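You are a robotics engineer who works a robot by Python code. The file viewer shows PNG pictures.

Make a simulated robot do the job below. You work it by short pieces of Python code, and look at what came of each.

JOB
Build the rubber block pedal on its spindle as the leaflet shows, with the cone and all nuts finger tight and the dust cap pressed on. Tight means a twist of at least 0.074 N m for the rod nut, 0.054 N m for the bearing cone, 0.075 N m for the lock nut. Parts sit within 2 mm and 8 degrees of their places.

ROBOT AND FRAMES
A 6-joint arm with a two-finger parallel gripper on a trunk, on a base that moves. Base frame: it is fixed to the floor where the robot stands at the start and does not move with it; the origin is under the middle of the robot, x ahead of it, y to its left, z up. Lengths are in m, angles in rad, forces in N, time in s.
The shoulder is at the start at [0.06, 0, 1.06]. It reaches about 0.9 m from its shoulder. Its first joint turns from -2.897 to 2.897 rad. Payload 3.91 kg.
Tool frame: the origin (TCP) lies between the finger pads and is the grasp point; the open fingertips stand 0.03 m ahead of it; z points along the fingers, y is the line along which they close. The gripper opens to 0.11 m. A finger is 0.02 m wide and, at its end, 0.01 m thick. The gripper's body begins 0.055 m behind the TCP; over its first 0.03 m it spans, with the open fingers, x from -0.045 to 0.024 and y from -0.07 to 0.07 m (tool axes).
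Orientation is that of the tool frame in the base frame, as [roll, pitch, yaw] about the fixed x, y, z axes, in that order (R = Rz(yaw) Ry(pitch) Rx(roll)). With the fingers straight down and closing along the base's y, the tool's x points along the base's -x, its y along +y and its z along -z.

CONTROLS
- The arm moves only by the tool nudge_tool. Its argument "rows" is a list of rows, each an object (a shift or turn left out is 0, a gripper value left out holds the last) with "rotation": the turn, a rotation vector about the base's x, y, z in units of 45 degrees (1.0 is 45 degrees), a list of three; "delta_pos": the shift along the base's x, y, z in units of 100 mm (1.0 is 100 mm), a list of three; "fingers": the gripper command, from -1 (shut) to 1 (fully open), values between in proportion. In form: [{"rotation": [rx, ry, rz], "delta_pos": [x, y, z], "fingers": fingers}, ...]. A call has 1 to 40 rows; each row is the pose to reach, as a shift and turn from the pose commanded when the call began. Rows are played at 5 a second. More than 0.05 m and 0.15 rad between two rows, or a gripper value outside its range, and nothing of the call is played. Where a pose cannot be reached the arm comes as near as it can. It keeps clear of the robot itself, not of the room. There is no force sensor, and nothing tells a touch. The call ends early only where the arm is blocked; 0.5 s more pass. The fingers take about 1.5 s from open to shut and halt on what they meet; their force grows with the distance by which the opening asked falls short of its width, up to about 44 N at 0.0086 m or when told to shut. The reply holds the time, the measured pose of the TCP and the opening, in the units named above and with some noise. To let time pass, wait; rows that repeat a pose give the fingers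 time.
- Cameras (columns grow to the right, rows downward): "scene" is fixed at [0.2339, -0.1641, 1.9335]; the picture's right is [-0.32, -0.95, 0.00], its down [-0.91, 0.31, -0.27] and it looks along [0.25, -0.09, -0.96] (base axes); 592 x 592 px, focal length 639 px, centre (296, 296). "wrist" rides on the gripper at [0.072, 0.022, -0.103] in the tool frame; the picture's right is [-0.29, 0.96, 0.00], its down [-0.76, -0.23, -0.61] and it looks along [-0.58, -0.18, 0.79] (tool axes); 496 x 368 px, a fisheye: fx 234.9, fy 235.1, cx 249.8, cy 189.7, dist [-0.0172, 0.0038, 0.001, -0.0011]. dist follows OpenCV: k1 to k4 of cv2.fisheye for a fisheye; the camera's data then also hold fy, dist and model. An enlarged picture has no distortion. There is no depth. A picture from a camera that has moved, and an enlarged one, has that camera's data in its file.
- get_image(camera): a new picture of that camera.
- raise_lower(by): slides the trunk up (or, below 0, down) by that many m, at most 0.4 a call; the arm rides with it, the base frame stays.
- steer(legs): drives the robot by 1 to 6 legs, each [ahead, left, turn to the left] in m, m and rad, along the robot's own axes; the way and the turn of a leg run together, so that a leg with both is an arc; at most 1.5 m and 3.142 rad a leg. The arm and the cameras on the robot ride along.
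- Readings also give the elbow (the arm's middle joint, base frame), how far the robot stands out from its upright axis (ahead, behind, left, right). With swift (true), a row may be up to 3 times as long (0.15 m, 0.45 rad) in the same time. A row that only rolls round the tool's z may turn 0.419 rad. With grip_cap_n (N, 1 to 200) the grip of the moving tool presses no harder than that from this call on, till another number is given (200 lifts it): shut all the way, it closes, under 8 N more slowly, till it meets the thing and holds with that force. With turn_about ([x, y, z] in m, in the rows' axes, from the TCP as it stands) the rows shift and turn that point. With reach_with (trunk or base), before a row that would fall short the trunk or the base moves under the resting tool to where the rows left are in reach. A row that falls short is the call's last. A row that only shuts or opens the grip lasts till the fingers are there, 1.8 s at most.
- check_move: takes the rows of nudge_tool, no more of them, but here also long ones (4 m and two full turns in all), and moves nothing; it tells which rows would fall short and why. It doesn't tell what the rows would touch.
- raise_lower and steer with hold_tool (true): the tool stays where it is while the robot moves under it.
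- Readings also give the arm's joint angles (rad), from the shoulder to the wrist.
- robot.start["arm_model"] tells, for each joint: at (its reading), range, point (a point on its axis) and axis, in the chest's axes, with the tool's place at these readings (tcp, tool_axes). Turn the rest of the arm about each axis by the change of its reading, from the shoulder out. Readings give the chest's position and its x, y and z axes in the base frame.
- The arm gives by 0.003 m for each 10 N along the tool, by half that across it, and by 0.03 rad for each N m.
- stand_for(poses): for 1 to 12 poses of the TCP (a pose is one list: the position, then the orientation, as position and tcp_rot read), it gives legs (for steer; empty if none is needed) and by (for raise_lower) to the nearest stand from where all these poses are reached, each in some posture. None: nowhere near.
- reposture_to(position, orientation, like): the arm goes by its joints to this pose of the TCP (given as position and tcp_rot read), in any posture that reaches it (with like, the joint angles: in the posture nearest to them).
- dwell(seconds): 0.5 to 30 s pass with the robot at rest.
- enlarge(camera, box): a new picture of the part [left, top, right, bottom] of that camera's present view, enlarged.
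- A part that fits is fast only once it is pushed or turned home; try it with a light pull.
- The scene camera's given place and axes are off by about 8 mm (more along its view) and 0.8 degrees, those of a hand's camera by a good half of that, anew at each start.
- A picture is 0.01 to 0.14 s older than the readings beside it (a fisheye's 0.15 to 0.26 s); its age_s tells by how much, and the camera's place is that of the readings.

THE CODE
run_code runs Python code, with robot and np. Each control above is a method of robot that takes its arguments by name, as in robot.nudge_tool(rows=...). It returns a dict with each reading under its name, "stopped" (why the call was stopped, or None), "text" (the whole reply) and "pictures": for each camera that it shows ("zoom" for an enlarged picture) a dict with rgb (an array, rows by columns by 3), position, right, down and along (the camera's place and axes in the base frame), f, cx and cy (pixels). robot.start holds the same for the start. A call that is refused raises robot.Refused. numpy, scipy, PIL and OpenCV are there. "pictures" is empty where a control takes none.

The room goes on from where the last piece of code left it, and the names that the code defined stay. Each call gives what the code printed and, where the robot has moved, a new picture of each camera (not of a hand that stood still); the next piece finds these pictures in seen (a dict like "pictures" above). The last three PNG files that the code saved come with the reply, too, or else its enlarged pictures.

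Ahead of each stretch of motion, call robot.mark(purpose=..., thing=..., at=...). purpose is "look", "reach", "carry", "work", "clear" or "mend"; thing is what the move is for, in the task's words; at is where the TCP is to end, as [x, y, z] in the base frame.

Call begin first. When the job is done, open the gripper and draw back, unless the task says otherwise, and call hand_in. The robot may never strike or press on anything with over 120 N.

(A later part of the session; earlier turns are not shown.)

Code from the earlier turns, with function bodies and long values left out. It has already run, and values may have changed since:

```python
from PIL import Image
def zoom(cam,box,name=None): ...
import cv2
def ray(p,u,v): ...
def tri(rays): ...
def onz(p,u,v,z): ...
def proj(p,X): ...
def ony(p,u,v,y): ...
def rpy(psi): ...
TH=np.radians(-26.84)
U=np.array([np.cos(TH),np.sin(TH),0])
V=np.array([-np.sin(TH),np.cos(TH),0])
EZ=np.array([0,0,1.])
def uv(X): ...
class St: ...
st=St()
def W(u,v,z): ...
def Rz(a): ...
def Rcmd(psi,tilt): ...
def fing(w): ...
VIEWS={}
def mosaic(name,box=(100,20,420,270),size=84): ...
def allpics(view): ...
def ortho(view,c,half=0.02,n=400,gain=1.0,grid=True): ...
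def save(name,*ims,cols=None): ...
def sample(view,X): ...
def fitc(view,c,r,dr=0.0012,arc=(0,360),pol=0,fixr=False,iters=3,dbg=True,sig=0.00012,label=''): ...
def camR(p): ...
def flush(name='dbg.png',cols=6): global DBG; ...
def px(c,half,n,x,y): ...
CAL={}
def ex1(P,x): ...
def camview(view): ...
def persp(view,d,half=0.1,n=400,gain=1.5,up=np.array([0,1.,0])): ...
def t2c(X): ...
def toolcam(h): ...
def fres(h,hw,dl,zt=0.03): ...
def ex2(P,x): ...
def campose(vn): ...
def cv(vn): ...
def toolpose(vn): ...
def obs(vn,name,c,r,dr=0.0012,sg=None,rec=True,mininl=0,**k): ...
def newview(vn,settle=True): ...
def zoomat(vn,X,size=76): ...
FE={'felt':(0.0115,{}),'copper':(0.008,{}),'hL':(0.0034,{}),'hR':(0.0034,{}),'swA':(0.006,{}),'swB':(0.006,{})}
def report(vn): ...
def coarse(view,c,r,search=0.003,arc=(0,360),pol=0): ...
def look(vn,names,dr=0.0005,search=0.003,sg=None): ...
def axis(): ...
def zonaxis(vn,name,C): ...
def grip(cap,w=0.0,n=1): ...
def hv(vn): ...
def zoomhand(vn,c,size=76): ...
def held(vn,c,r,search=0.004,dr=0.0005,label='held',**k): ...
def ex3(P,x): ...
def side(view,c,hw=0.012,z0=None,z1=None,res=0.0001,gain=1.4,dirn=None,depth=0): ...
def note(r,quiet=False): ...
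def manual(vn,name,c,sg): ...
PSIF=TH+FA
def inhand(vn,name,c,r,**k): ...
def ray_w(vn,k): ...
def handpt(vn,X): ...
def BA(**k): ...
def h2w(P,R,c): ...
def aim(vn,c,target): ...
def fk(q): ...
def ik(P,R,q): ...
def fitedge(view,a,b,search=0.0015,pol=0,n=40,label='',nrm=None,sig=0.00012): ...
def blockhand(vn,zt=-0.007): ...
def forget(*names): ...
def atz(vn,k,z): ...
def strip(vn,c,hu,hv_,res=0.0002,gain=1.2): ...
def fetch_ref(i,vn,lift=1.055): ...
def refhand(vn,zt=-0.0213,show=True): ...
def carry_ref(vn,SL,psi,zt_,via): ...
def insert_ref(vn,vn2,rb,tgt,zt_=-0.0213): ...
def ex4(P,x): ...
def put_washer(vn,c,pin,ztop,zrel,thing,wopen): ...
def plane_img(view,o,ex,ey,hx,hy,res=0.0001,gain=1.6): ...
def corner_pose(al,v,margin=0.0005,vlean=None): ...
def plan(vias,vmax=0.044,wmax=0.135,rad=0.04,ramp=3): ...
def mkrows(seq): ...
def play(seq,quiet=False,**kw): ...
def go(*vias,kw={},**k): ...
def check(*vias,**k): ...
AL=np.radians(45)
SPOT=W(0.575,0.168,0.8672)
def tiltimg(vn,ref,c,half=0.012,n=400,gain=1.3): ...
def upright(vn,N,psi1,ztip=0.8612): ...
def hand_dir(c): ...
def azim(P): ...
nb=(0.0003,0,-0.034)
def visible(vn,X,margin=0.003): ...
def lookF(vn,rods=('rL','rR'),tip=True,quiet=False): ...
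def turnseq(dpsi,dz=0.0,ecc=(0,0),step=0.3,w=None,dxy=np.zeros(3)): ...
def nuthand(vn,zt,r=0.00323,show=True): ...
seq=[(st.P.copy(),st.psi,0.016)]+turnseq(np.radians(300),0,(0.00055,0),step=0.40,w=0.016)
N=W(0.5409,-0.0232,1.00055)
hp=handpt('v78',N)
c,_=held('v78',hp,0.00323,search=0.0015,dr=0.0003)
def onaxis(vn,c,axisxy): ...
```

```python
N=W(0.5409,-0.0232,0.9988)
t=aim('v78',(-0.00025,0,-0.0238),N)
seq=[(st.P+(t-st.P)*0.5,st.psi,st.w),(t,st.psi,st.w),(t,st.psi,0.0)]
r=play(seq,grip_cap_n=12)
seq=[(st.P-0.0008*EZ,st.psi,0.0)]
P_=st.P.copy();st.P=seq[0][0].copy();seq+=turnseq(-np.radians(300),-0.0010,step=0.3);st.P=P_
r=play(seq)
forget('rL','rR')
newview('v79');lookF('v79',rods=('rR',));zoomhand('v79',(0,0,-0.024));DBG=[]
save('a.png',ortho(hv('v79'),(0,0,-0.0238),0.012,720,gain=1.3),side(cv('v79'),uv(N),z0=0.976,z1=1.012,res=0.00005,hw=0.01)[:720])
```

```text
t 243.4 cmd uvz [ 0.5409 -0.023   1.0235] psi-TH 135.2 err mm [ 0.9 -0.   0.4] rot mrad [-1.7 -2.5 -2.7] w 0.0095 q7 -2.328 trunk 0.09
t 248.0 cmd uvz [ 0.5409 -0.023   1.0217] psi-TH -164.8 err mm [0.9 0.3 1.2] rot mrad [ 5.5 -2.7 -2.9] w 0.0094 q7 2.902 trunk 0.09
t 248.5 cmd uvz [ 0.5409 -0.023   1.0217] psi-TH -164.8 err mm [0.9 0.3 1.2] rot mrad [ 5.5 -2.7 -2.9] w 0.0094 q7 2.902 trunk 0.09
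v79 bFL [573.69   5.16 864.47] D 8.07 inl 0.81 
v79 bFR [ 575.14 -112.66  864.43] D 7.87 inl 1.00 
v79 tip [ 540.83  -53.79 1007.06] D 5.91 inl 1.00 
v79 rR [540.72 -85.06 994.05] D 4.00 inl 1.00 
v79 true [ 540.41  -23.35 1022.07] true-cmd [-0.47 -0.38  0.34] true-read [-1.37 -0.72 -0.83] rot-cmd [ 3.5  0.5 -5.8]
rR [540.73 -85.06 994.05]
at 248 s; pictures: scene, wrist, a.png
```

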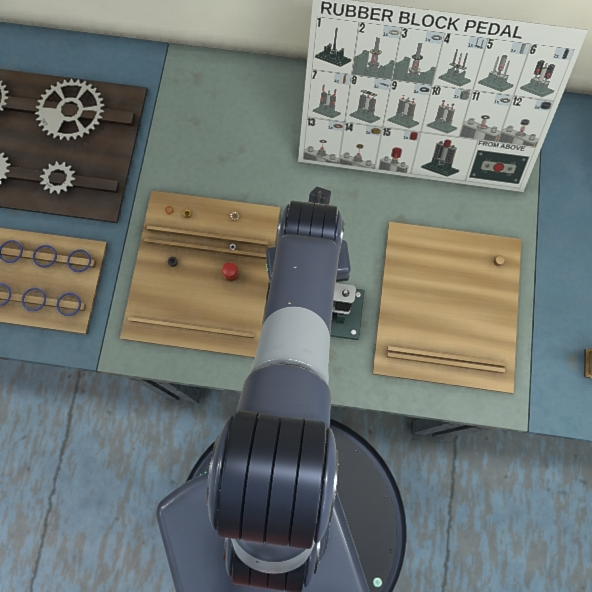

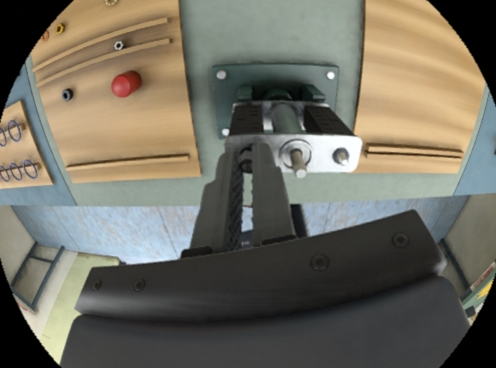

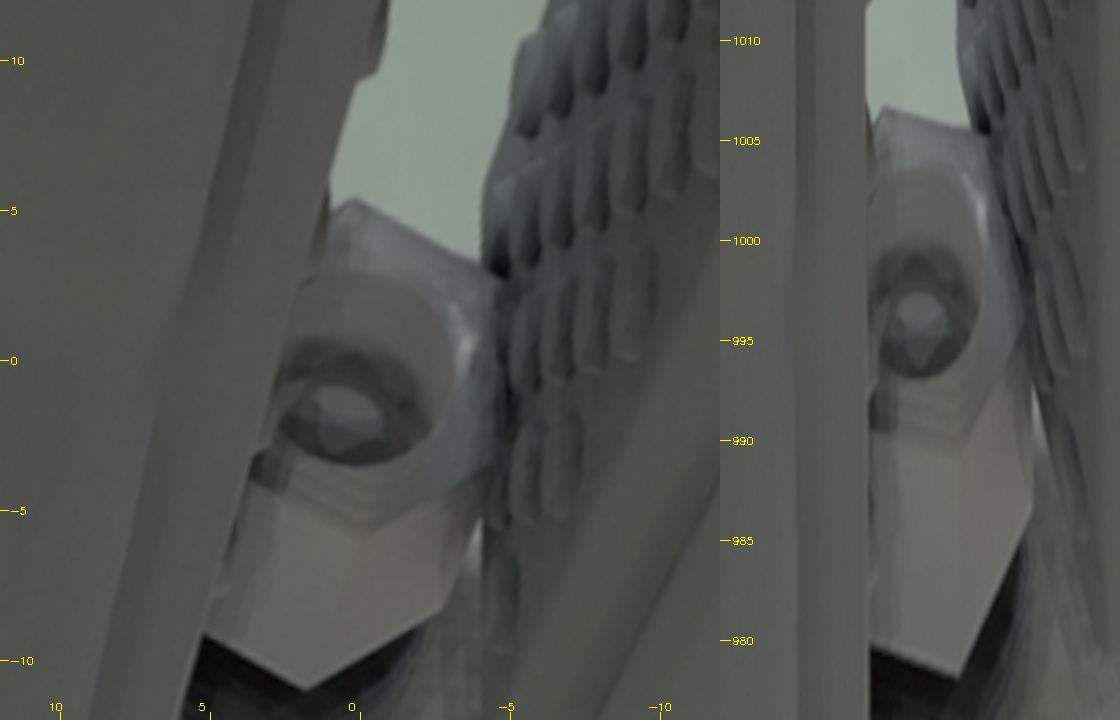

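```python
def back(wopen,dz=0.0,deg=300,dxy=np.zeros(3),step=0.40):
    return play([(st.P+0.5*dz*EZ,st.psi,wopen)]+turnseq(np.radians(deg),dz,step=step,w=wopen,dxy=dxy),quiet=True)
def stroke(cap,feed,deg=300,press=0.0005,step=0.32):
    play([(st.P.copy(),st.psi,0.0)],grip_cap_n=cap,quiet=True)
    P_=st.P.copy();st.P=P_-press*EZ;seq=turnseq(-np.radians(deg),-feed,step=step);st.P=P_
    return play(seq)
def nutlook(vn,N,r=0.00323,zguess=None,rods=('rR',),tip=True,arc=(0,360),img=True):
    forget('rL','rR');newview(vn);lookF(vn,rods=rods,tip=tip)
    hp=handpt(vn,N);zoomhand(vn,hp)
    global DBG;DBG=[]
    c,_=held(vn,hp,r,search=0.002,dr=0.0003,fixr=True,arc=arc);X=onaxis(vn,c,N);print('top on axis',np.round(uv(X)*1000,2))
    if img: save('a.png',ortho(hv(vn),(0,0,handpt(vn,X)[2]),r*3.6,400,gain=1.4),cv2.resize(DBG[-1],(400,400)))
    DBG=[];return X
back(0.016,dz=0.0012)
X=nutlook('v80',W(0.5409,-0.0232,0.9983))
```

```text
t 252.9 cmd uvz [ 0.5409 -0.023   1.0229] psi-TH 135.2 err mm [ 0.3 -0.1  0.6] rot mrad [1.8 1.  0.3] w 0.0164 q7 -2.337 trunk 0.09
v80 bFL [574.53   6.37 864.47] D 7.92 inl 0.83 
v80 bFR [ 575.87 -112.22  864.43] D 7.83 inl 0.90 
v80 tip [ 540.62  -53.68 1007.07] D 5.92 inl 1.00 
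v80 rR [540.46 -85.03 994.05] D 4.00 inl 1.00 
v80 true [ 540.22  -23.45 1022.71] true-cmd [-0.66 -0.48 -0.21] true-read [-0.98 -0.42 -0.79] rot-cmd [3.4 2.8 0.4]
rR [540.66 -85.1  994.05]
held [ -0.37  -0.51 -24.41] D 6.46 inl 0.97
top on axis [540.77 -23.26 998.3 ]
at 253 s; pictures: scene, wrist, a.png
```

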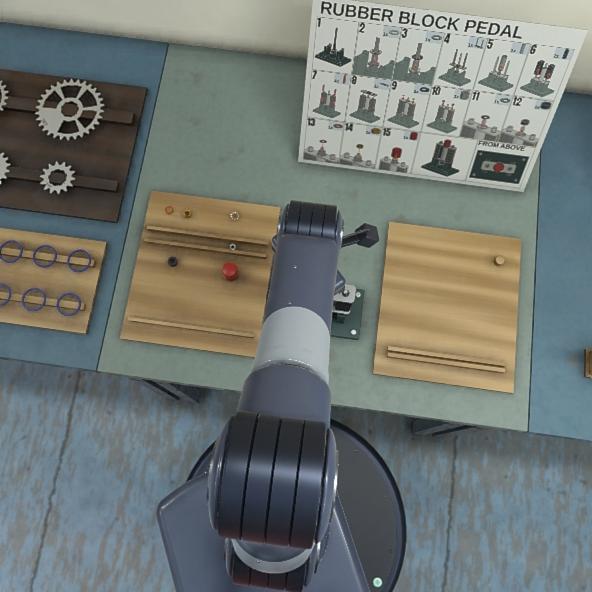

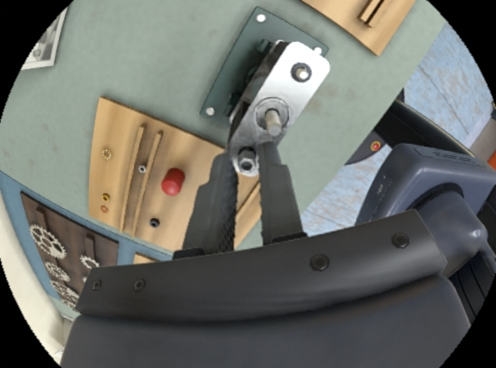

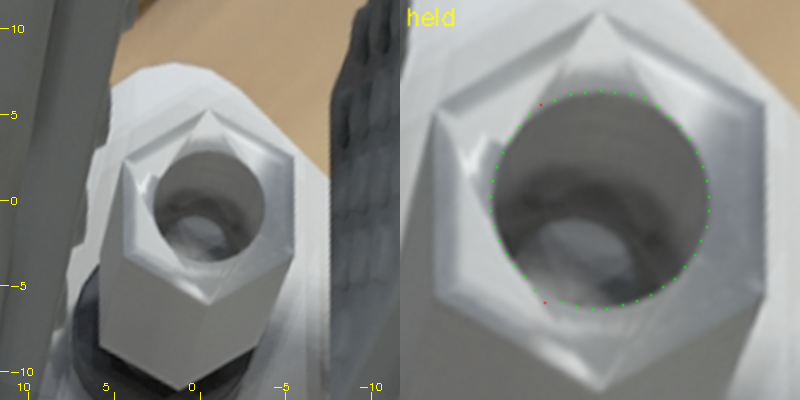

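```python
ROD=W(0.5409,-0.0232,0)
def recentre(vn,X,zh,frac=1.0):
    t=aim(vn,(-0.00025,0,zh),X);return t-st.P
def cycle(vn,X,cap,feed,wopen,zh,r,dxy,**k):
    # close (with the small re-centring), turn, open, wind back, look
    P1=st.P+dxy
    play([(P1,st.psi,st.w),(P1,st.psi,0.0)] if np.linalg.norm(dxy)>0.0003 else [(st.P.copy(),st.psi,0.0)],grip_cap_n=cap,quiet=True)
    P_=st.P.copy();st.P=P_-0.0004*EZ;seq=turnseq(-np.radians(300),-feed,step=0.32);st.P=P_
    rr=play(seq)
    back(wopen,dz=0.0004)
    return nutlook(vn,X-feed*EZ,r=r,**k)
X=ROD+X[2]*EZ
X=cycle('v81',X,12,0.00083,0.016,-0.024,0.00323,recentre('v80',X,-0.024));X=ROD+X[2]*EZ
X=cycle('v82',X,12,0.00083,0.016,-0.024,0.00323,recentre('v81',X,-0.024));X=ROD+X[2]*EZ
```

```text
t 257.8 cmd uvz [ 0.5415 -0.0226  1.0213] psi-TH -164.8 err mm [0.5 0.1 1.1] rot mrad [-1.3 -1.4  0.1] w 0.0093 q7 2.906 trunk 0.09
t 262.3 cmd uvz [ 0.5415 -0.0226  1.0217] psi-TH 135.2 err mm [ 0.6 -0.7 -0.2] rot mrad [-2.5 -0.3 -1.7] w 0.0164 q7 -2.334 trunk 0.09
v81 bFL [573.99   5.72 864.49] D 7.88 inl 0.87 
v81 bFR [ 575.26 -112.26  864.45] D 7.79 inl 0.91 
v81 tip [ 540.92  -53.79 1007.08] D 5.91 inl 1.00 
v81 rR [540.66 -85.05 994.05] D 4.00 inl 1.00 
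v81 true [ 540.8   -23.15 1021.06] true-cmd [-0.66 -0.53 -0.62] true-read [-1.21  0.14 -0.44] rot-cmd [1.2 3.2 0.4]
rR [540.58 -85.04 994.05]
held [ -0.08  -0.01 -23.59] D 6.46 inl 0.88
top on axis [540.82 -23.24 997.59]
t 267.5 cmd uvz [ 0.5415 -0.0225  1.021 ] psi-TH -164.8 err mm [ 1.2 -0.3 -0.4] rot mrad [ 3.5  0.9 -4.9] w 0.0093 q7 2.904 trunk 0.09
t 271.9 cmd uvz [ 0.5415 -0.0225  1.0214] psi-TH 135.2 err mm [0.  0.3 1.2] rot mrad [-1.7 -4.  -2.7] w 0.0167 q7 -2.33 trunk 0.09
v82 bFL [575.04   3.75 864.49] D 7.88 inl 0.83 
v82 bFR [ 576.45 -114.08  864.45] D 7.78 inl 0.90 
v82 tip [ 541.09  -53.8  1007.04] D 5.89 inl 1.00 
v82 rR [540.81 -85.07 994.05] D 4.00 inl 1.00 
v82 true [ 541.14  -22.55 1021.27] true-cmd [-0.32 -0.02 -0.11] true-read [-0.33 -0.32 -1.33] rot-cmd [ 0.4 -2.2 -1.3]
rR [540.6  -85.08 994.05]
held [ -0.49   0.64 -24.5 ] D 6.46 inl 0.84
top on axis [541.   -23.15 996.42]
at 272 s; pictures: scene, wrist, a.png
```

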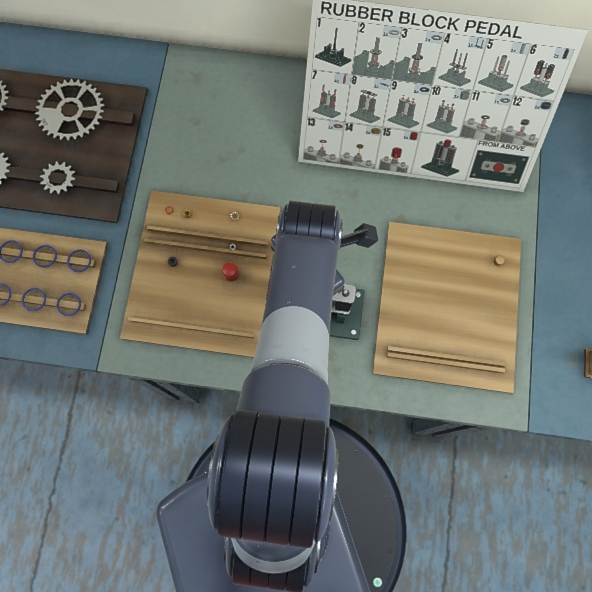

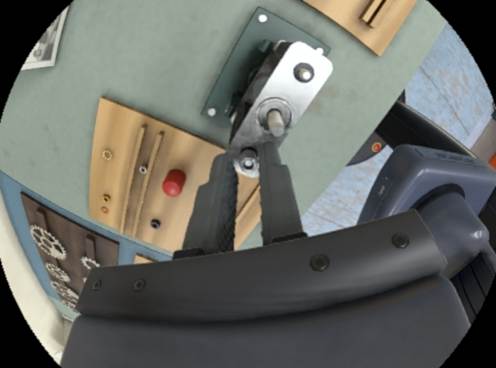

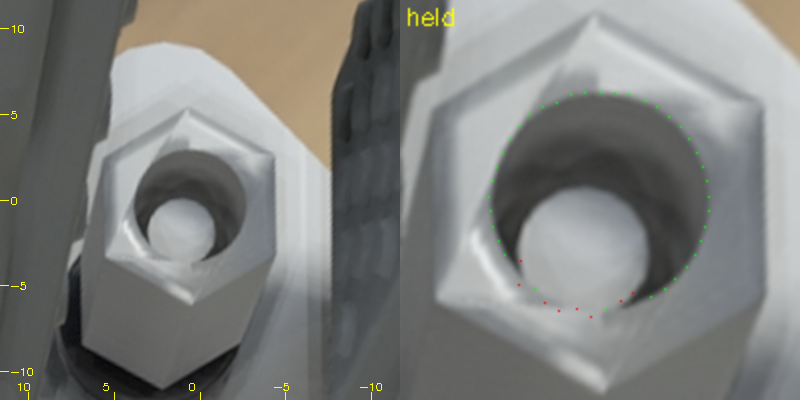

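```python
def depth(vn,X,rbore=0.00323,rtip=0.002,ztip=0.99405,arc=(-110,110)):
    """height of the nut's top from parallax against the pin's tip seen in its bore"""
    global DBG
    hp=handpt(vn,X);c,_=held(vn,hp,rbore,search=0.001,dr=0.0002,fixr=True,arc=arc,label='bore')
    ht=handpt(vn,np.r_[X[:2],ztip]);t,_=held(vn,ht,rtip,search=0.001,dr=0.0002,fixr=True,arc=arc,label='tip')
    T=h2w(*toolpose(vn),t);Y=onaxis(vn,c,T);print('pin',np.round(uv(T)*1000,2),'nut top',np.round(uv(Y)*1000,2));return Y
Y=depth('v82',X)
X=cycle('v83',X,12,0.00083,0.016,-0.024,0.00323,recentre('v82',X,-0.024));X=ROD+X[2]*EZ
Y=depth('v83',X);flush()
```

```text
bore [ -0.26   0.58 -24.84] D 6.46 inl 1.00
tip [ -0.58   0.66 -27.21] D 4.00 inl 1.00
pin [541.15 -23.41 994.05] nut top [541.12 -23.43 996.96]
t 276.9 cmd uvz [ 0.541  -0.023   1.0193] psi-TH -164.8 err mm [ 1.3 -0.5  1.3] rot mrad [-1.  -2.3 -6.9] w 0.0095 q7 2.909 trunk 0.09
t 281.3 cmd uvz [ 0.541  -0.023   1.0197] psi-TH 135.2 err mm [ 1.2 -0.7  0.4] rot mrad [-5.4  2.5  0.3] w 0.0163 q7 -2.335 trunk 0.09
v83 bFL [574.53   5.41 864.46] D 7.92 inl 0.82 
v83 bFR [ 576.19 -113.4   864.42] D 7.84 inl 0.90 
v83 tip [ 540.76  -53.93 1007.03] D 5.91 inl 1.00 
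v83 rR [540.53 -85.24 994.05] D 4.00 inl 1.00 
v83 true [ 540.78  -23.5  1018.93] true-cmd [-0.21 -0.49 -0.77] true-read [-1.46  0.24 -1.17] rot-cmd [1.1 4.2 0.4]
rR [540.61 -85.15 994.05]
held [  0.17  -0.29 -23.34] D 6.46 inl 0.86
top on axis [540.81 -23.25 995.77]
bore [  0.07  -0.26 -23.16] D 6.46 inl 1.00
tip [ -0.12  -0.23 -24.88] D 4.00 inl 1.00
pin [540.91 -23.4  994.05] nut top [540.89 -23.41 996.07]
at 281 s; pictures: scene, wrist, a.png, dbg.png
```

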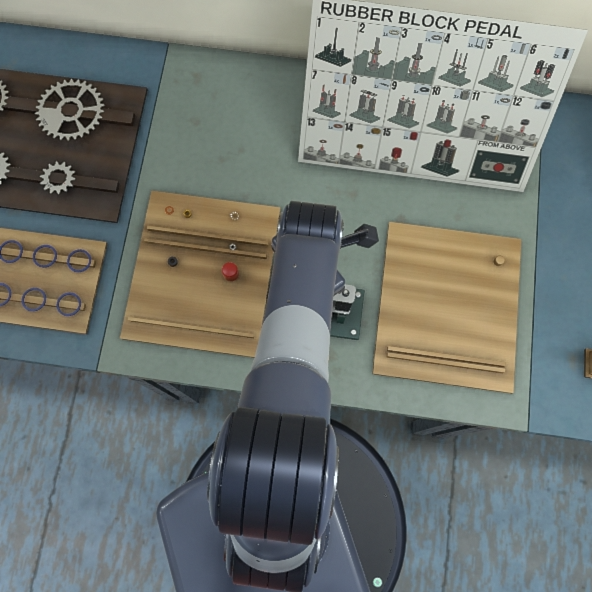

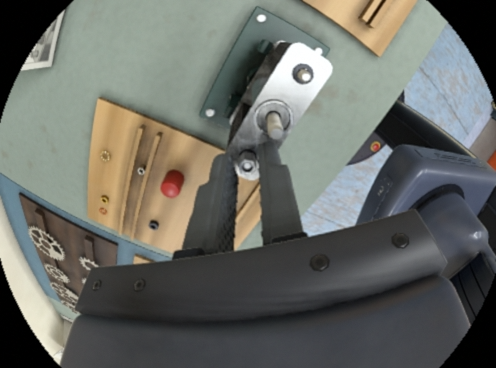

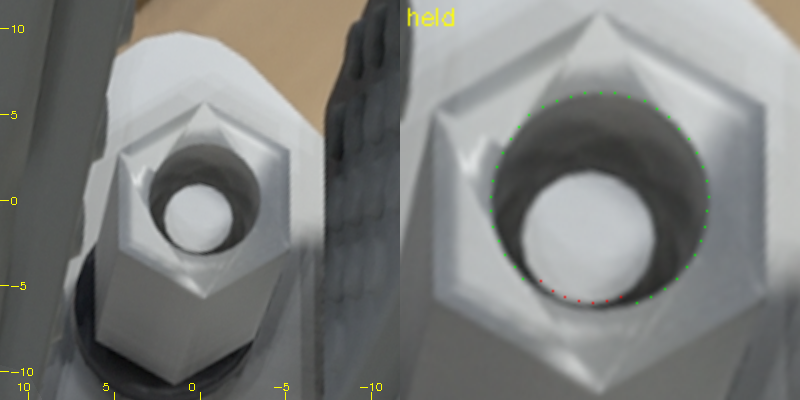

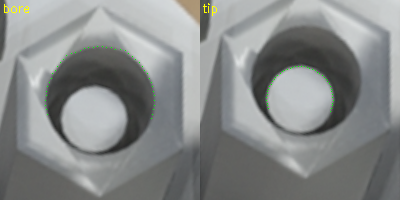

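```python
X=np.r_[Y[:2],0.99607];d=recentre('v83',X,-0.024)
P1=st.P+d
play([(P1,st.psi,st.w),(P1,st.psi,0.0)],grip_cap_n=20)
P_=st.P.copy();st.P=P_-0.0003*EZ;seq=turnseq(-np.radians(300),-0.0008,step=0.28);st.P=P_
r=play(seq)
newview('v84');zoomhand('v84',(0,0,-0.024))
save('a.png',ortho(hv('v84'),(0,0,-0.024),0.012,500,gain=1.6))
```

```text
t 282.1 cmd uvz [ 0.541  -0.0228  1.0208] psi-TH 135.2 err mm [0.  1.1 1.1] rot mrad [-4.   3.9  0.3] w 0.0095 q7 -2.334 trunk 0.09
t 286.8 cmd uvz [ 0.541  -0.0228  1.0197] psi-TH -164.8 err mm [2.  0.5 0.5] rot mrad [ 1.1 -1.8 -2.9] w 0.0106 q7 2.904 trunk 0.09
t 287.3 cmd uvz [ 0.541  -0.0228  1.0197] psi-TH -164.8 err mm [2.  0.5 0.5] rot mrad [ 1.1 -1.8  0.1] w 0.0106 q7 2.902 trunk 0.09
at 287 s; pictures: scene, wrist, a.png
```

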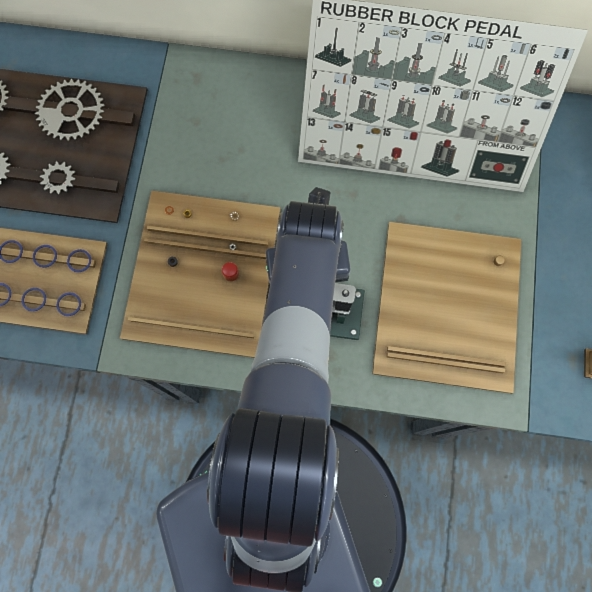

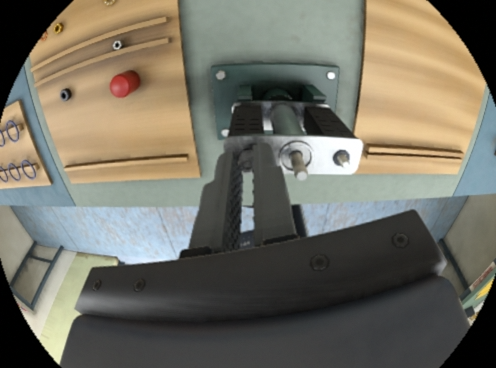

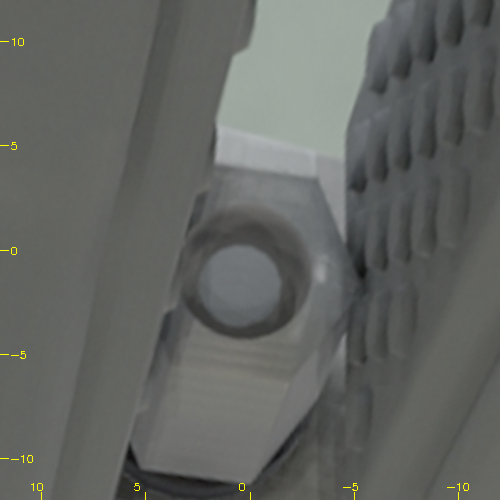

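```python
robot.mark(purpose='clear',thing='rod nut',at=[float(x) for x in st.P])
r=play([(st.P.copy(),st.psi,0.016)])
forget('rL','rR');newview('v85');lookF('v85',rods=('rR',));zoomhand('v85',(0,0,-0.024));DBG=[]
Y=depth('v85',np.r_[Y[:2],0.9952]);flush()
Image.fromarray(zoom('wrist',[210,120,290,200])['rgb']).save('b.png')
nA=CAL['pts']['nutA'].copy();PA,CA=corner_pose(AL,uv(nA)[1])
robot.mark(purpose='reach',thing='second rod nut',at=[float(x) for x in PA])
top=st.P.copy();top[2]=1.066
v=[(top,None,None),(PA+W(-0.04,-0.04,0.16),PSIF-0.6,0.022,AL*0.15),(PA+W(0,0,0.06),PSIF,None,AL),(PA+0.018*EZ,None,None)]
k=dict(rad=[0.008,0.05,0.02],vmax=0.032,wmax=0.135)
print(check(*v,**k),len(plan(v,**k)))
r=go(*v,**k)
newview('v86');look('v86',['nutA'],dr=0.0003,search=0.004,sg=0.0006);look('v86',['bFL','bFR','bNL'],dr=0.0003,search=0.005,sg=0.0008)
DBG=[];BA();report('v86')
P,R=toolpose('v86');print('low corner',uv(h2w(P,R,(0.01,0,-0.03)))*1000,'want',uv(CA)*1000)
```

```text
t 287.9 cmd uvz [ 0.541  -0.0228  1.0197] psi-TH -164.8 err mm [2.4 0.9 0.2] rot mrad [0.6 0.2 0.1] w 0.0163 q7 2.904 trunk 0.09
t 288.4 cmd uvz [ 0.541  -0.0228  1.0197] psi-TH -164.8 err mm [2.5 0.8 0.2] rot mrad [0.6 0.2 0.1] w 0.0163 q7 2.904 trunk 0.09
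v85 bFL [572.34   4.88 864.46] D 8.07 inl 0.77 
v85 bFR [ 573.67 -113.33  864.41] D 7.88 inl 1.00 
v85 tip [ 540.61  -53.9  1007.06] D 5.93 inl 1.00 
v85 rR [540.54 -85.11 994.05] D 4.00 inl 1.00 
v85 true [ 540.73  -23.01 1019.39] true-cmd [-0.3  -0.24 -0.35] true-read [-2.75 -1.02 -0.51] rot-cmd [ 0.1  2.4 -2.4]
rR [540.72 -85.03 994.05]
bore [ -0.4    0.37 -24.19] D 6.46 inl 1.00
tip [ -0.44   0.39 -25.34] D 4.00 inl 1.00
pin [541.2  -23.27 994.05] nut top [541.2  -23.26 995.27]
every row is in reach 29
t 294.8 cmd uvz [0.6449 0.1198 0.907 ] psi-TH 0.7 err mm [ 0.9 -0.7 -0.8] rot mrad [1.1 1.6 1.3] w 0.0222 q7 0.23 trunk 0.09
t 295.3 cmd uvz [0.6449 0.1198 0.907 ] psi-TH 0.7 err mm [ 0.8 -0.7 -0.6] rot mrad [1.1 1.6 1.3] w 0.0222 q7 0.23 trunk 0.09
v86 nutA [627.22 119.53 867.28] D 6.55 inl 1.00 
v86 bFL [573.61   5.33 864.49] D 7.94 inl 0.71 
v86 bFR [ 574.95 -113.13  864.44] D 8.11 inl 0.89 
v86 bNL [505.32   4.23 864.47] D 8.09 inl 0.86 
v86 true [644.87 119.27 905.57] true-cmd [-0.03 -0.5  -1.41] true-read [-0.84  0.21 -0.83] rot-cmd [ 0.7 -2.2 -0.9]
low corner [630.7876 119.1386 877.2581] want [630.7595 119.6077 860.7   ]
at 295 s; pictures: scene, wrist, dbg.png, b.png
```

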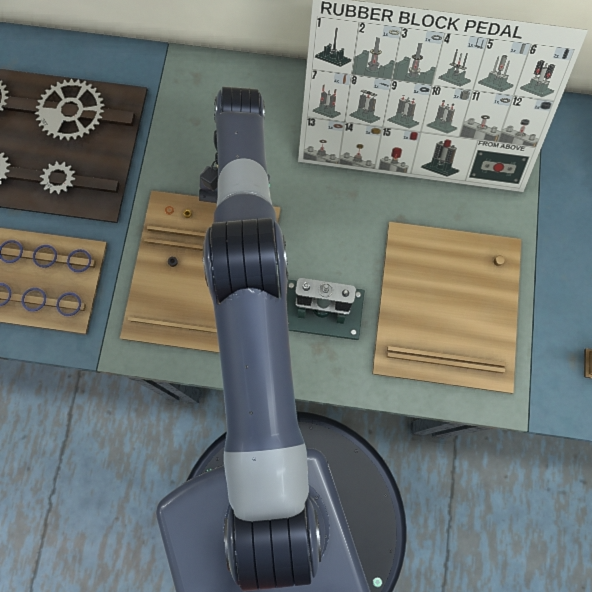

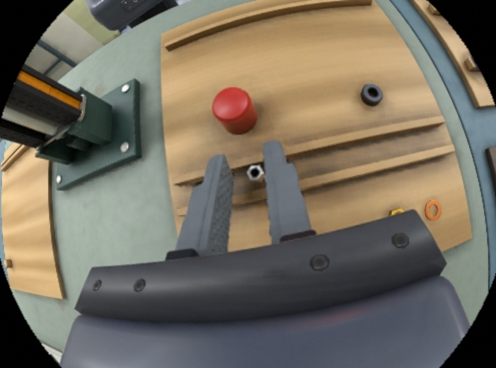

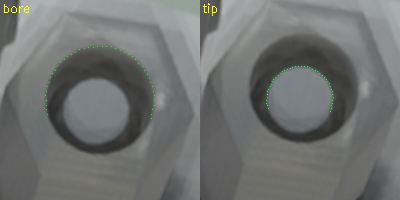

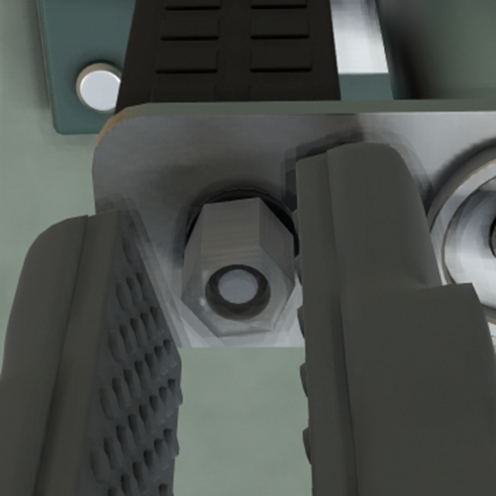

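```python
t=aim('v86',(0.01,0,-0.03),CA-0.0001*U)
r=go((t+0.012*EZ,None,None),(t,None,None),vmax=0.005,rad=0.001,ramp=2)
r=grip(8)
FE.pop('nutA')
newview('v87');look('v87',['bFL','bFR','bNL'],dr=0.0003,search=0.005,sg=0.0008);DBG=[]
BA();report('v87');zoomat('v87',nA)
P,R=toolpose('v87');print('low corner',uv(h2w(P,R,(0.01,0,-0.03)))*1000)
save('a.png',ortho(cv('v87'),uv(nA),0.012,500,gain=1.3))
```

```text
t 296.7 cmd uvz [0.6448 0.1202 0.8904] psi-TH 0.7 err mm [0.6 2.4 0.2] rot mrad [1.1 1.6 1.3] w 0.0222 q7 0.229 trunk 0.09
t 298.3 cmd uvz [0.6448 0.1202 0.8904] psi-TH 0.7 err mm [ 0.7  2.4 -0. ] rot mrad [ 0.4 -0.4 -2. ] w 0.009 q7 0.229 trunk 0.09
t 298.8 cmd uvz [0.6448 0.1202 0.8904] psi-TH 0.7 err mm [ 0.7  2.4 -0. ] rot mrad [ 0.4  2.6 -0. ] w 0.009 q7 0.229 trunk 0.09
v87 bFL [573.37   5.59 864.51] D 8.05 inl 0.70 
v87 bFR [ 574.76 -112.14  864.47] D 8.10 inl 0.88 
v87 bNL [505.56   4.52 864.5 ] D 8.04 inl 0.73 
v87 true [645.28 120.14 889.37] true-cmd [ 0.51 -0.1  -1.05] true-read [-0.18 -2.5  -1.03] rot-cmd [-0.7 -1.2 -1.1]
low corner [631.1745 119.9736 861.0713]
at 299 s; pictures: scene, wrist, a.png
```

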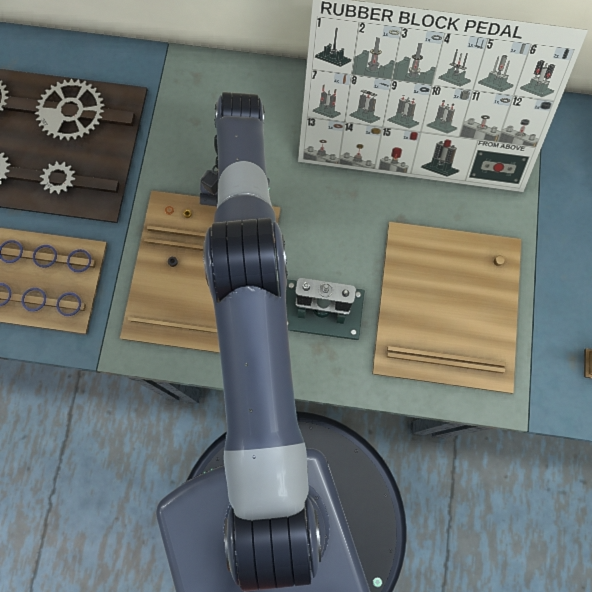

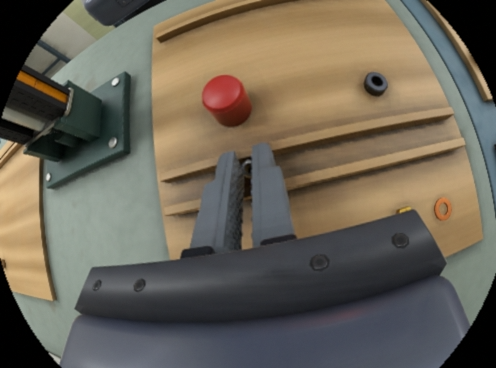

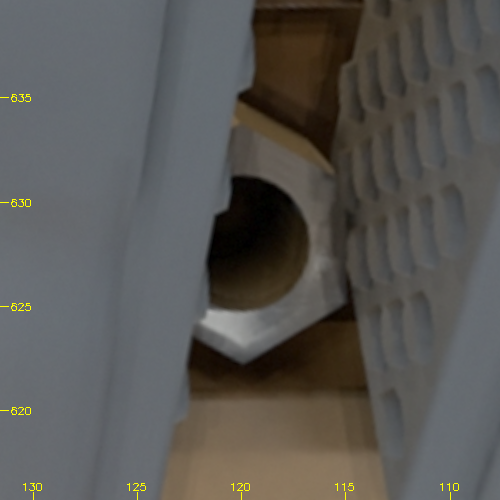

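```python
NA=W(0.62805,0.120,0.8672);P87,R87=toolpose('v87');nh=handpt('v87',NA)
robot.mark(purpose='carry',thing='second rod nut',at=[float(x) for x in (SPOT+(P87-NA))])
r=go((st.P+0.016*EZ+0.001*U,None,None),vmax=0.005,ramp=2)
newview('v88');zoomhand('v88',nh)
save('a.png',tiltimg('v87','v87',uv(NA),gain=1.6),tiltimg('v88','v87',uv(NA),gain=1.6),tiltimg('v71','v70',(0.6321,0.0883,0.8672),gain=1.6))
```

```text
t 300.2 cmd uvz [0.6458 0.1202 0.9064] psi-TH 0.7 err mm [ 1.2 -0.5  0.3] rot mrad [-0.4  0.6 -0.2] w 0.009 q7 0.234 trunk 0.09
t 300.7 cmd uvz [0.6458 0.1202 0.9064] psi-TH 0.7 err mm [ 1.3 -0.5  0.2] rot mrad [-0.4  0.6 -0.2] w 0.009 q7 0.234 trunk 0.09
at 301 s; pictures: scene, wrist, a.png
```

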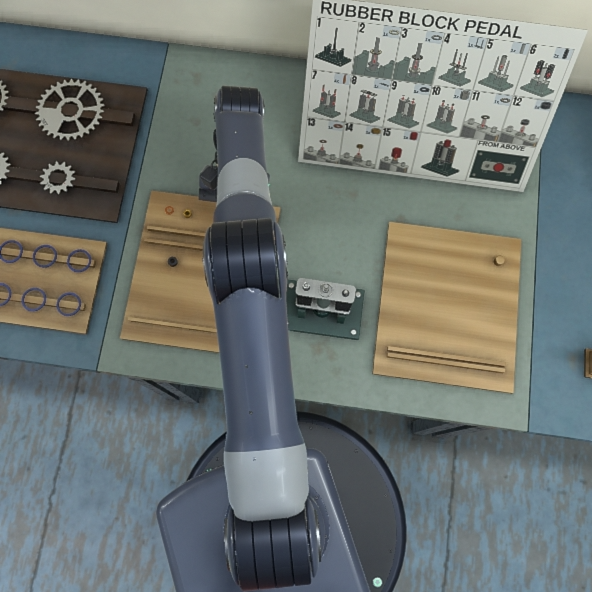

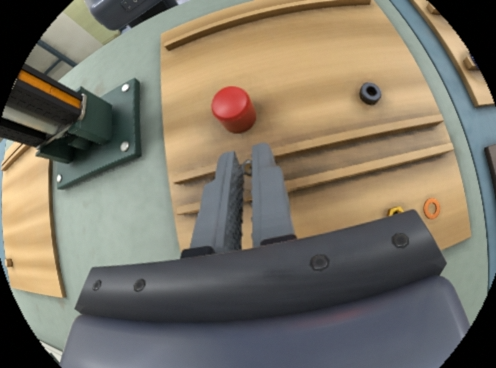

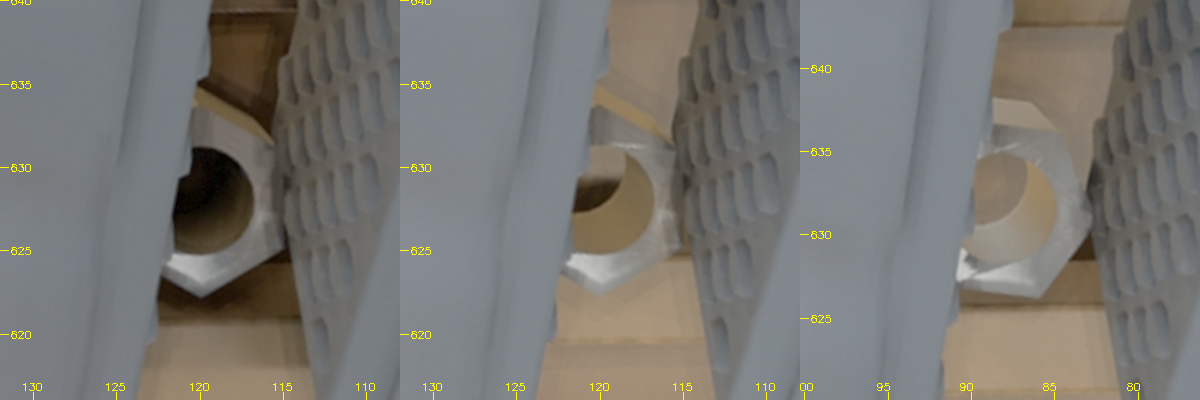

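```python
dst=VIEWS['v87']['rec']['cP']+(SPOT-NA)-0.0003*EZ
r=go((st.P+0.024*EZ,None,None),(dst+0.038*EZ,None,None),(dst+0.004*EZ,None,None),(dst,None,None),vmax=0.016,rad=[0.012,0.02,0.001],ramp=3.5)
r=play([(st.P.copy(),st.psi,0.022)])
newview('v89');zoomat('v89',SPOT);look('v89',['bFL','bNL'],dr=0.0003,search=0.005,sg=0.0008);DBG=[]
BA();report('v89')
save('a.png',ortho(cv('v89'),uv(SPOT),0.016,500,gain=1.3))
```

```text
t 303.2 cmd uvz [0.5917 0.1682 0.8901] psi-TH 0.7 err mm [1.4 1.6 0.2] rot mrad [-1.9  2.6  1.2] w 0.009 q7 0.297 trunk 0.09
t 303.7 cmd uvz [0.5917 0.1682 0.8901] psi-TH 0.7 err mm [ 1.5  1.2 -0.2] rot mrad [-1.1  0.6 -0.5] w 0.0224 q7 0.295 trunk 0.09
t 304.2 cmd uvz [0.5917 0.1682 0.8901] psi-TH 0.7 err mm [ 1.6  1.1 -0. ] rot mrad [-1.1  0.6 -0.5] w 0.0224 q7 0.295 trunk 0.09
v89 bFL [573.99   4.99 864.54] D 7.98 inl 0.88 
v89 bNL [505.8    4.01 864.54] D 8.02 inl 0.91 
v89 true [592.88 168.86 889.  ] true-cmd [ 1.16  0.62 -1.12] true-read [-0.39 -0.44 -1.1 ] rot-cmd [-1.6 -1.2 -2.2]
at 304 s; pictures: scene, wrist, a.png
```

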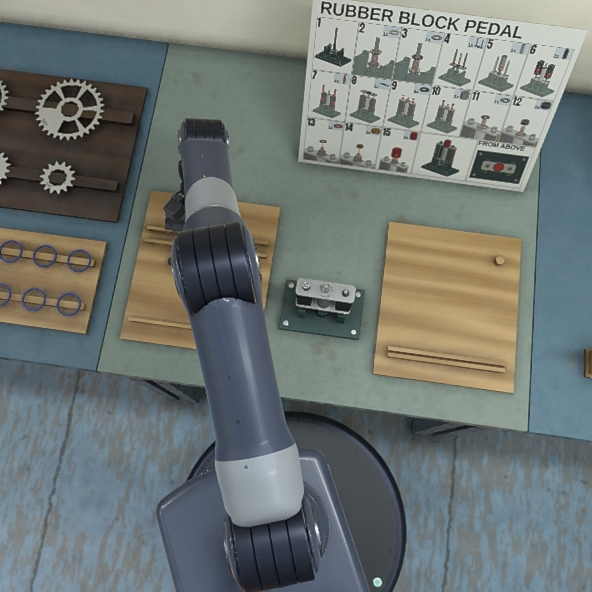

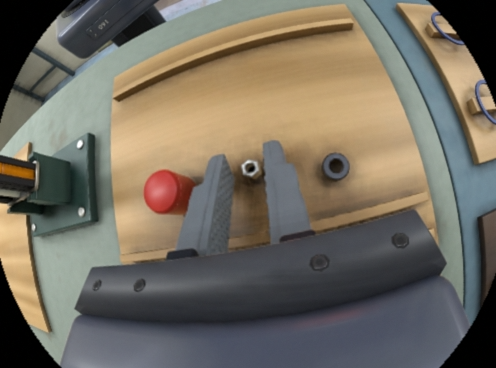

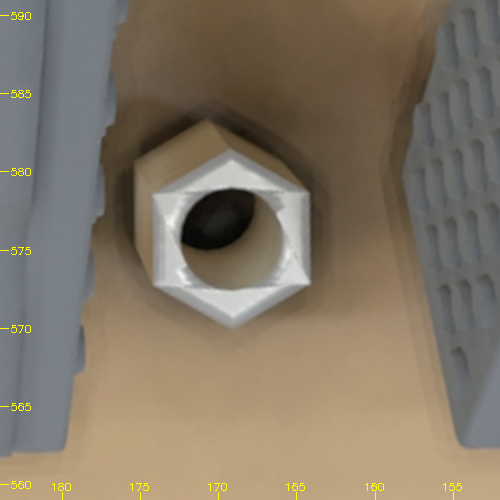

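```python
for c in [(0.578,0.113,0.88),(0.578,0.221,0.865)]: zoomat('v89',W(*c))
N1=W(0.5757,0.16915,0.8672)
robot.mark(purpose='reach',thing='second rod nut',at=[float(N1[0]),float(N1[1]),0.891])
upright('v89',N1+0.0005*U,TH+np.radians(0.4))
newview('v90');zoomhand('v90',(0,0,-0.024));look('v90',['bFL','bNL'],dr=0.0003,search=0.005,sg=0.0008)
for c in [(0.578,0.113,0.88),(0.578,0.221,0.865)]: zoomat('v90',W(*c))
BA();report('v90');hp=handpt('v90',N1);print(hp*1000)
c,_=held('v90',hp,0.00323,search=0.002,dr=0.0003);DBG=[]
save('a.png',ortho(hv('v90'),(0,0,hp[2]),0.014,500,gain=1.3))
```

```text
t 306.7 cmd uvz [0.575  0.1685 0.8915] psi-TH 0.4 err mm [-0.4  1.1  1.5] rot mrad [ 2.6 -4.  -3.1] w 0.0224 q7 0.459 trunk 0.09
t 307.2 cmd uvz [0.575  0.1685 0.8915] psi-TH 0.4 err mm [-0.4  1.1  1.5] rot mrad [ 2.6 -4.  -3.1] w 0.0224 q7 0.459 trunk 0.09
v90 bFL [575.11   5.68 864.55] D 8.10 inl 0.66 SKIP
v90 bNL [506.93   4.91 864.55] D 8.11 inl 0.57 SKIP
v90 true [575.63 168.96 891.73] true-cmd [0.59 0.43 0.19] true-read [ 1.01 -0.66 -1.27] rot-cmd [ 2.7 -6.7 -2.1]
[ -0.0925   0.1266 -24.5285]
held [  1.11   0.61 -24.53] D 6.55 inl 0.86
at 307 s; pictures: scene, wrist, a.png
```

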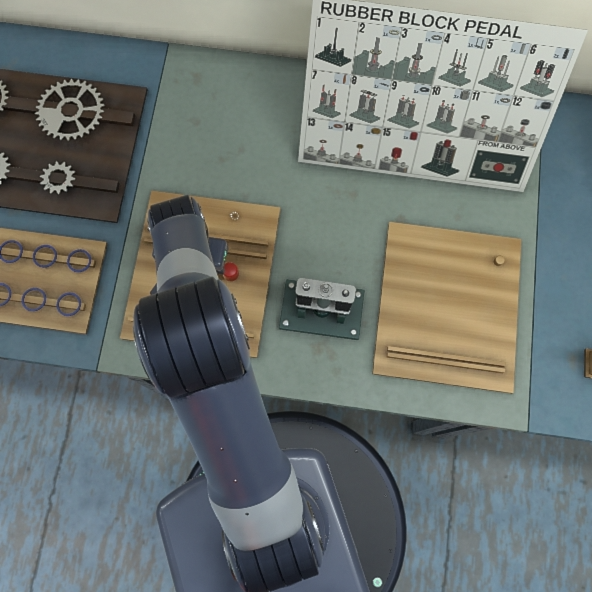

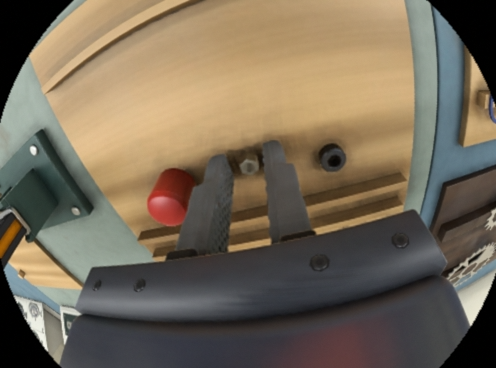

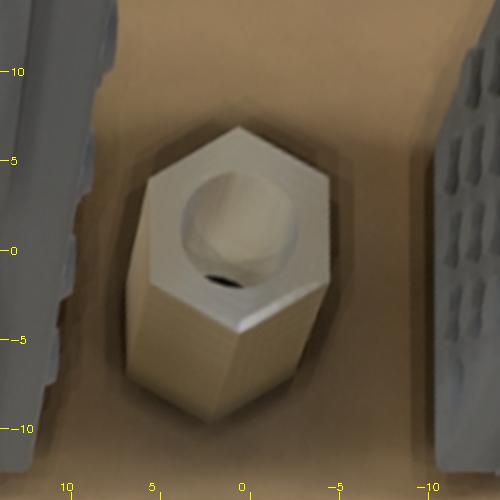

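```python
P1=st.P+hand_dir((0.00095,0.0007,0))
r=play([(P1,st.psi,st.w),(P1,st.psi,0.0)],grip_cap_n=12)
newview('v91');zoomhand('v91',(0,0,-0.024))
im0=ortho(hv('v91'),(0,0,-0.024),0.012,400,gain=1.3)
rR=atz('v85','rR',0.99405);CAL['pts']['rR']=rR.copy()
PS0=azim(rR)+2.86;print(np.degrees(PS0-TH))
robot.mark(purpose='carry',thing='second rod nut',at=[float(rR[0]),float(rR[1]),1.023])
v=[(st.P+0.07*EZ,st.psi+0.2,None),(np.r_[rR[:2]+0.13*V[:2]+0.015*U[:2],1.068],PS0-1.0,None),(np.r_[rR[:2],1.068],PS0-0.1,None),(np.r_[rR[:2],1.044],PS0,None)]
r=go(*v,rad=[0.04,0.04,0.008],vmax=0.035)
forget('rL','rR')
newview('v92');lookF('v92',rods=('rR',));zoomhand('v92',(0,0,-0.024));flush()
save('a.png',im0,ortho(hv('v92'),(0,0,-0.024),0.012,400,gain=1.3))
```

```text
t 308.4 cmd uvz [0.576  0.1692 0.8915] psi-TH 0.4 err mm [ 1.   0.1 -0.2] rot mrad [-0.6  1.  -1.1] w 0.0093 q7 0.459 trunk 0.09
t 308.9 cmd uvz [0.576  0.1692 0.8915] psi-TH 0.4 err mm [ 1.   0.1 -0.2] rot mrad [-0.6  1.  -1.1] w 0.0092 q7 0.459 trunk 0.09
155.55158203175017
t 314.2 cmd uvz [ 0.5407 -0.085   1.044 ] psi-TH 155.6 err mm [ 2.4  0.5 -0.1] rot mrad [ 2.3  1.2 -3.8] w 0.0092 q7 -2.854 trunk 0.09
t 314.7 cmd uvz [ 0.5407 -0.085   1.044 ] psi-TH 155.6 err mm [ 2.4  0.5 -0.1] rot mrad [ 2.3  1.2 -3.8] w 0.0092 q7 -2.852 trunk 0.09
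v92 bFL [574.78   5.61 864.55] D 7.89 inl 0.88 
v92 bFR [ 576.11 -112.66  864.51] D 7.88 inl 0.81 
v92 bNR [ 508.15 -113.43  864.53] D 8.05 inl 0.94 
v92 rR [540.55 -85.1  994.05] D 4.00 inl 1.00 
v92 true [ 540.66  -84.91 1043.54] true-cmd [-0.04  0.14 -0.46] true-read [-2.4  -0.4  -0.36] rot-cmd [ 0.4  4.2 -4.4]
rR [540.55 -85.1  994.05]
at 315 s; pictures: scene, wrist, dbg.png, a.png
```

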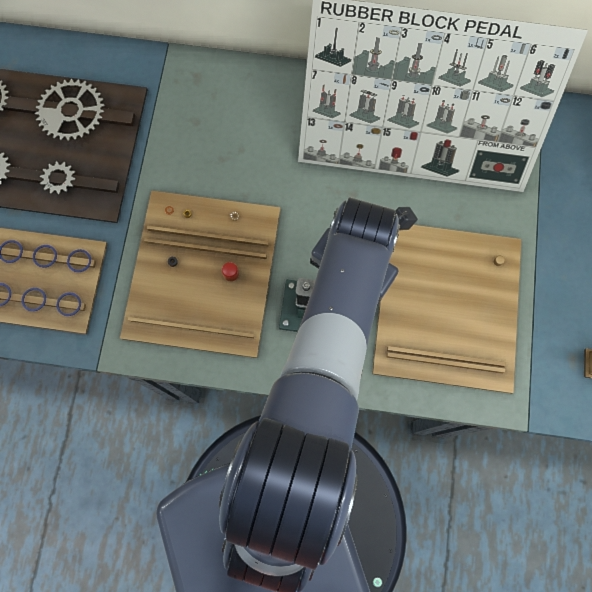

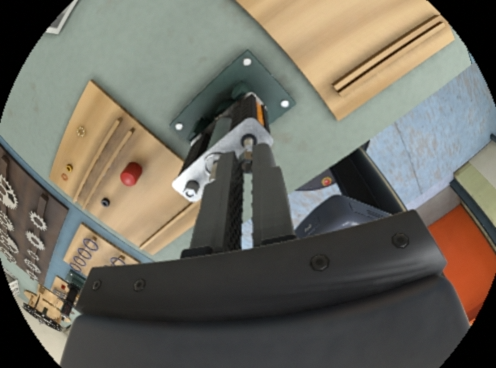

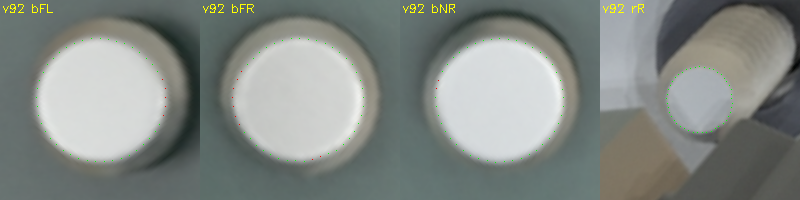

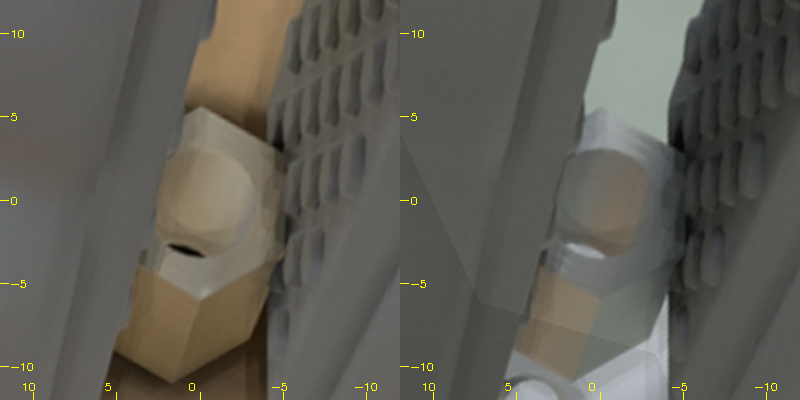

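```python
rR=atz('v92','rR',0.99405);nb=(-0.00015,0,-0.0338)
t=aim('v92',nb,rR+0.002*EZ)
r=go((t+0.004*EZ,None,None),(t,None,None),(t-0.007*EZ,None,None),vmax=0.0025,rad=0.001,ramp=2)
forget('rL','rR')
newview('v93');lookF('v93',rods=());zoomhand('v93',(0,0,-0.024));DBG=[]
print('nut bottom',uv(h2w(*toolpose('v93'),nb))*1000)
save('a.png',ortho(hv('v93'),(0,0,-0.024),0.012,400,gain=1.3))
```

```text
t 316.9 cmd uvz [ 0.5406 -0.0852  1.0233] psi-TH 155.6 err mm [-0.5  0.6  0.1] rot mrad [ 3.1  3.  -3.9] w 0.0092 q7 -2.855 trunk 0.09
t 317.4 cmd uvz [ 0.5406 -0.0852  1.0233] psi-TH 155.6 err mm [-0.5  0.6  0.1] rot mrad [ 4.   2.6 -3.9] w 0.0092 q7 -2.857 trunk 0.09
v93 bFL [573.78   6.64 864.54] D 7.89 inl 0.88 
v93 bFR [ 575.18 -112.02  864.5 ] D 7.92 inl 0.84 
v93 bNR [ 506.99 -112.85  864.51] D 8.11 inl 0.97 
v93 true [ 540.38  -85.19 1022.4 ] true-cmd [-0.22 -0.   -0.91] true-read [ 0.31 -0.61 -1.  ] rot-cmd [ 3.3  5.4 -4.4]
nut bottom [540.3304 -85.1373 988.6001]
at 317 s; pictures: scene, wrist, a.png
```

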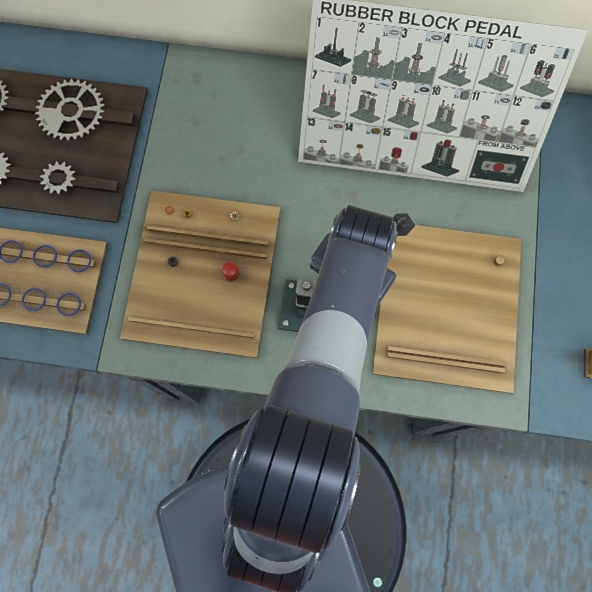

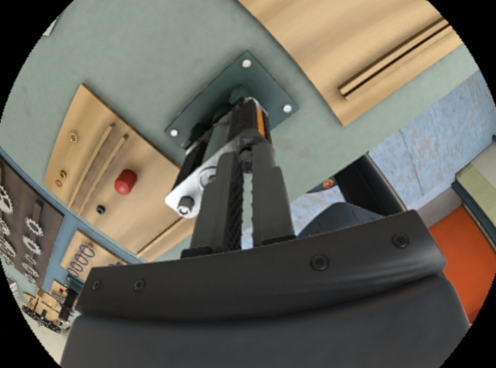

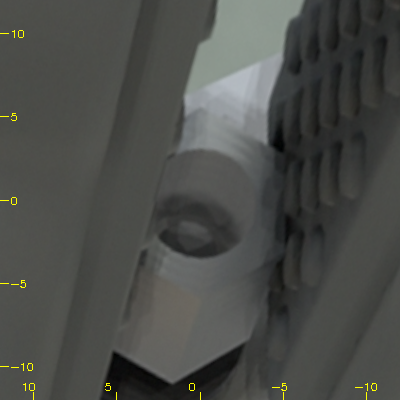

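```python
robot.mark(purpose='work',thing='second rod nut',at=[float(x) for x in st.P])
P_=st.P.copy();st.P=P_-0.0007*EZ;seq=[(st.P.copy(),st.psi,0.0)]+turnseq(-np.radians(330),-0.0009,step=0.28,dxy=W(0.0002,0,0));st.P=P_
r=play(seq)
back(0.016,dz=0.0006)
ROD=np.r_[rR[:2],0]
X=nutlook('v94',ROD+0.998*EZ,rods=())
Image.fromarray(zoom('wrist',[190,110,290,210])['rgb']).save('b.png')
```

```text
t 322.4 cmd uvz [ 0.5408 -0.0852  1.0217] psi-TH -174.4 err mm [0.  0.2 0.2] rot mrad [ 0.5 -1.   2.6] w 0.0092 q7 2.899 trunk 0.09
t 327.1 cmd uvz [ 0.5408 -0.0852  1.0223] psi-TH 125.6 err mm [ 1.2 -1.2 -0.1] rot mrad [-3.2  4.6 -2.2] w 0.0164 q7 -2.33 trunk 0.09
v94 bFL [573.74   4.65 864.57] D 7.80 inl 0.89 
v94 bFR [ 575.04 -113.03  864.51] D 7.90 inl 0.88 
v94 bNR [ 507.51 -113.79  864.53] D 8.00 inl 0.99 
v94 true [ 540.99  -85.37 1022.09] true-cmd [ 0.19 -0.19 -0.22] true-read [-1.01  1.02 -0.11] rot-cmd [ 0.3  4.9 -2. ]
held [  0.52   0.24 -24.09] D 6.46 inl 0.89
top on axis [540.4  -85.15 998.12]
at 327 s; pictures: scene, wrist, a.png, b.png
```

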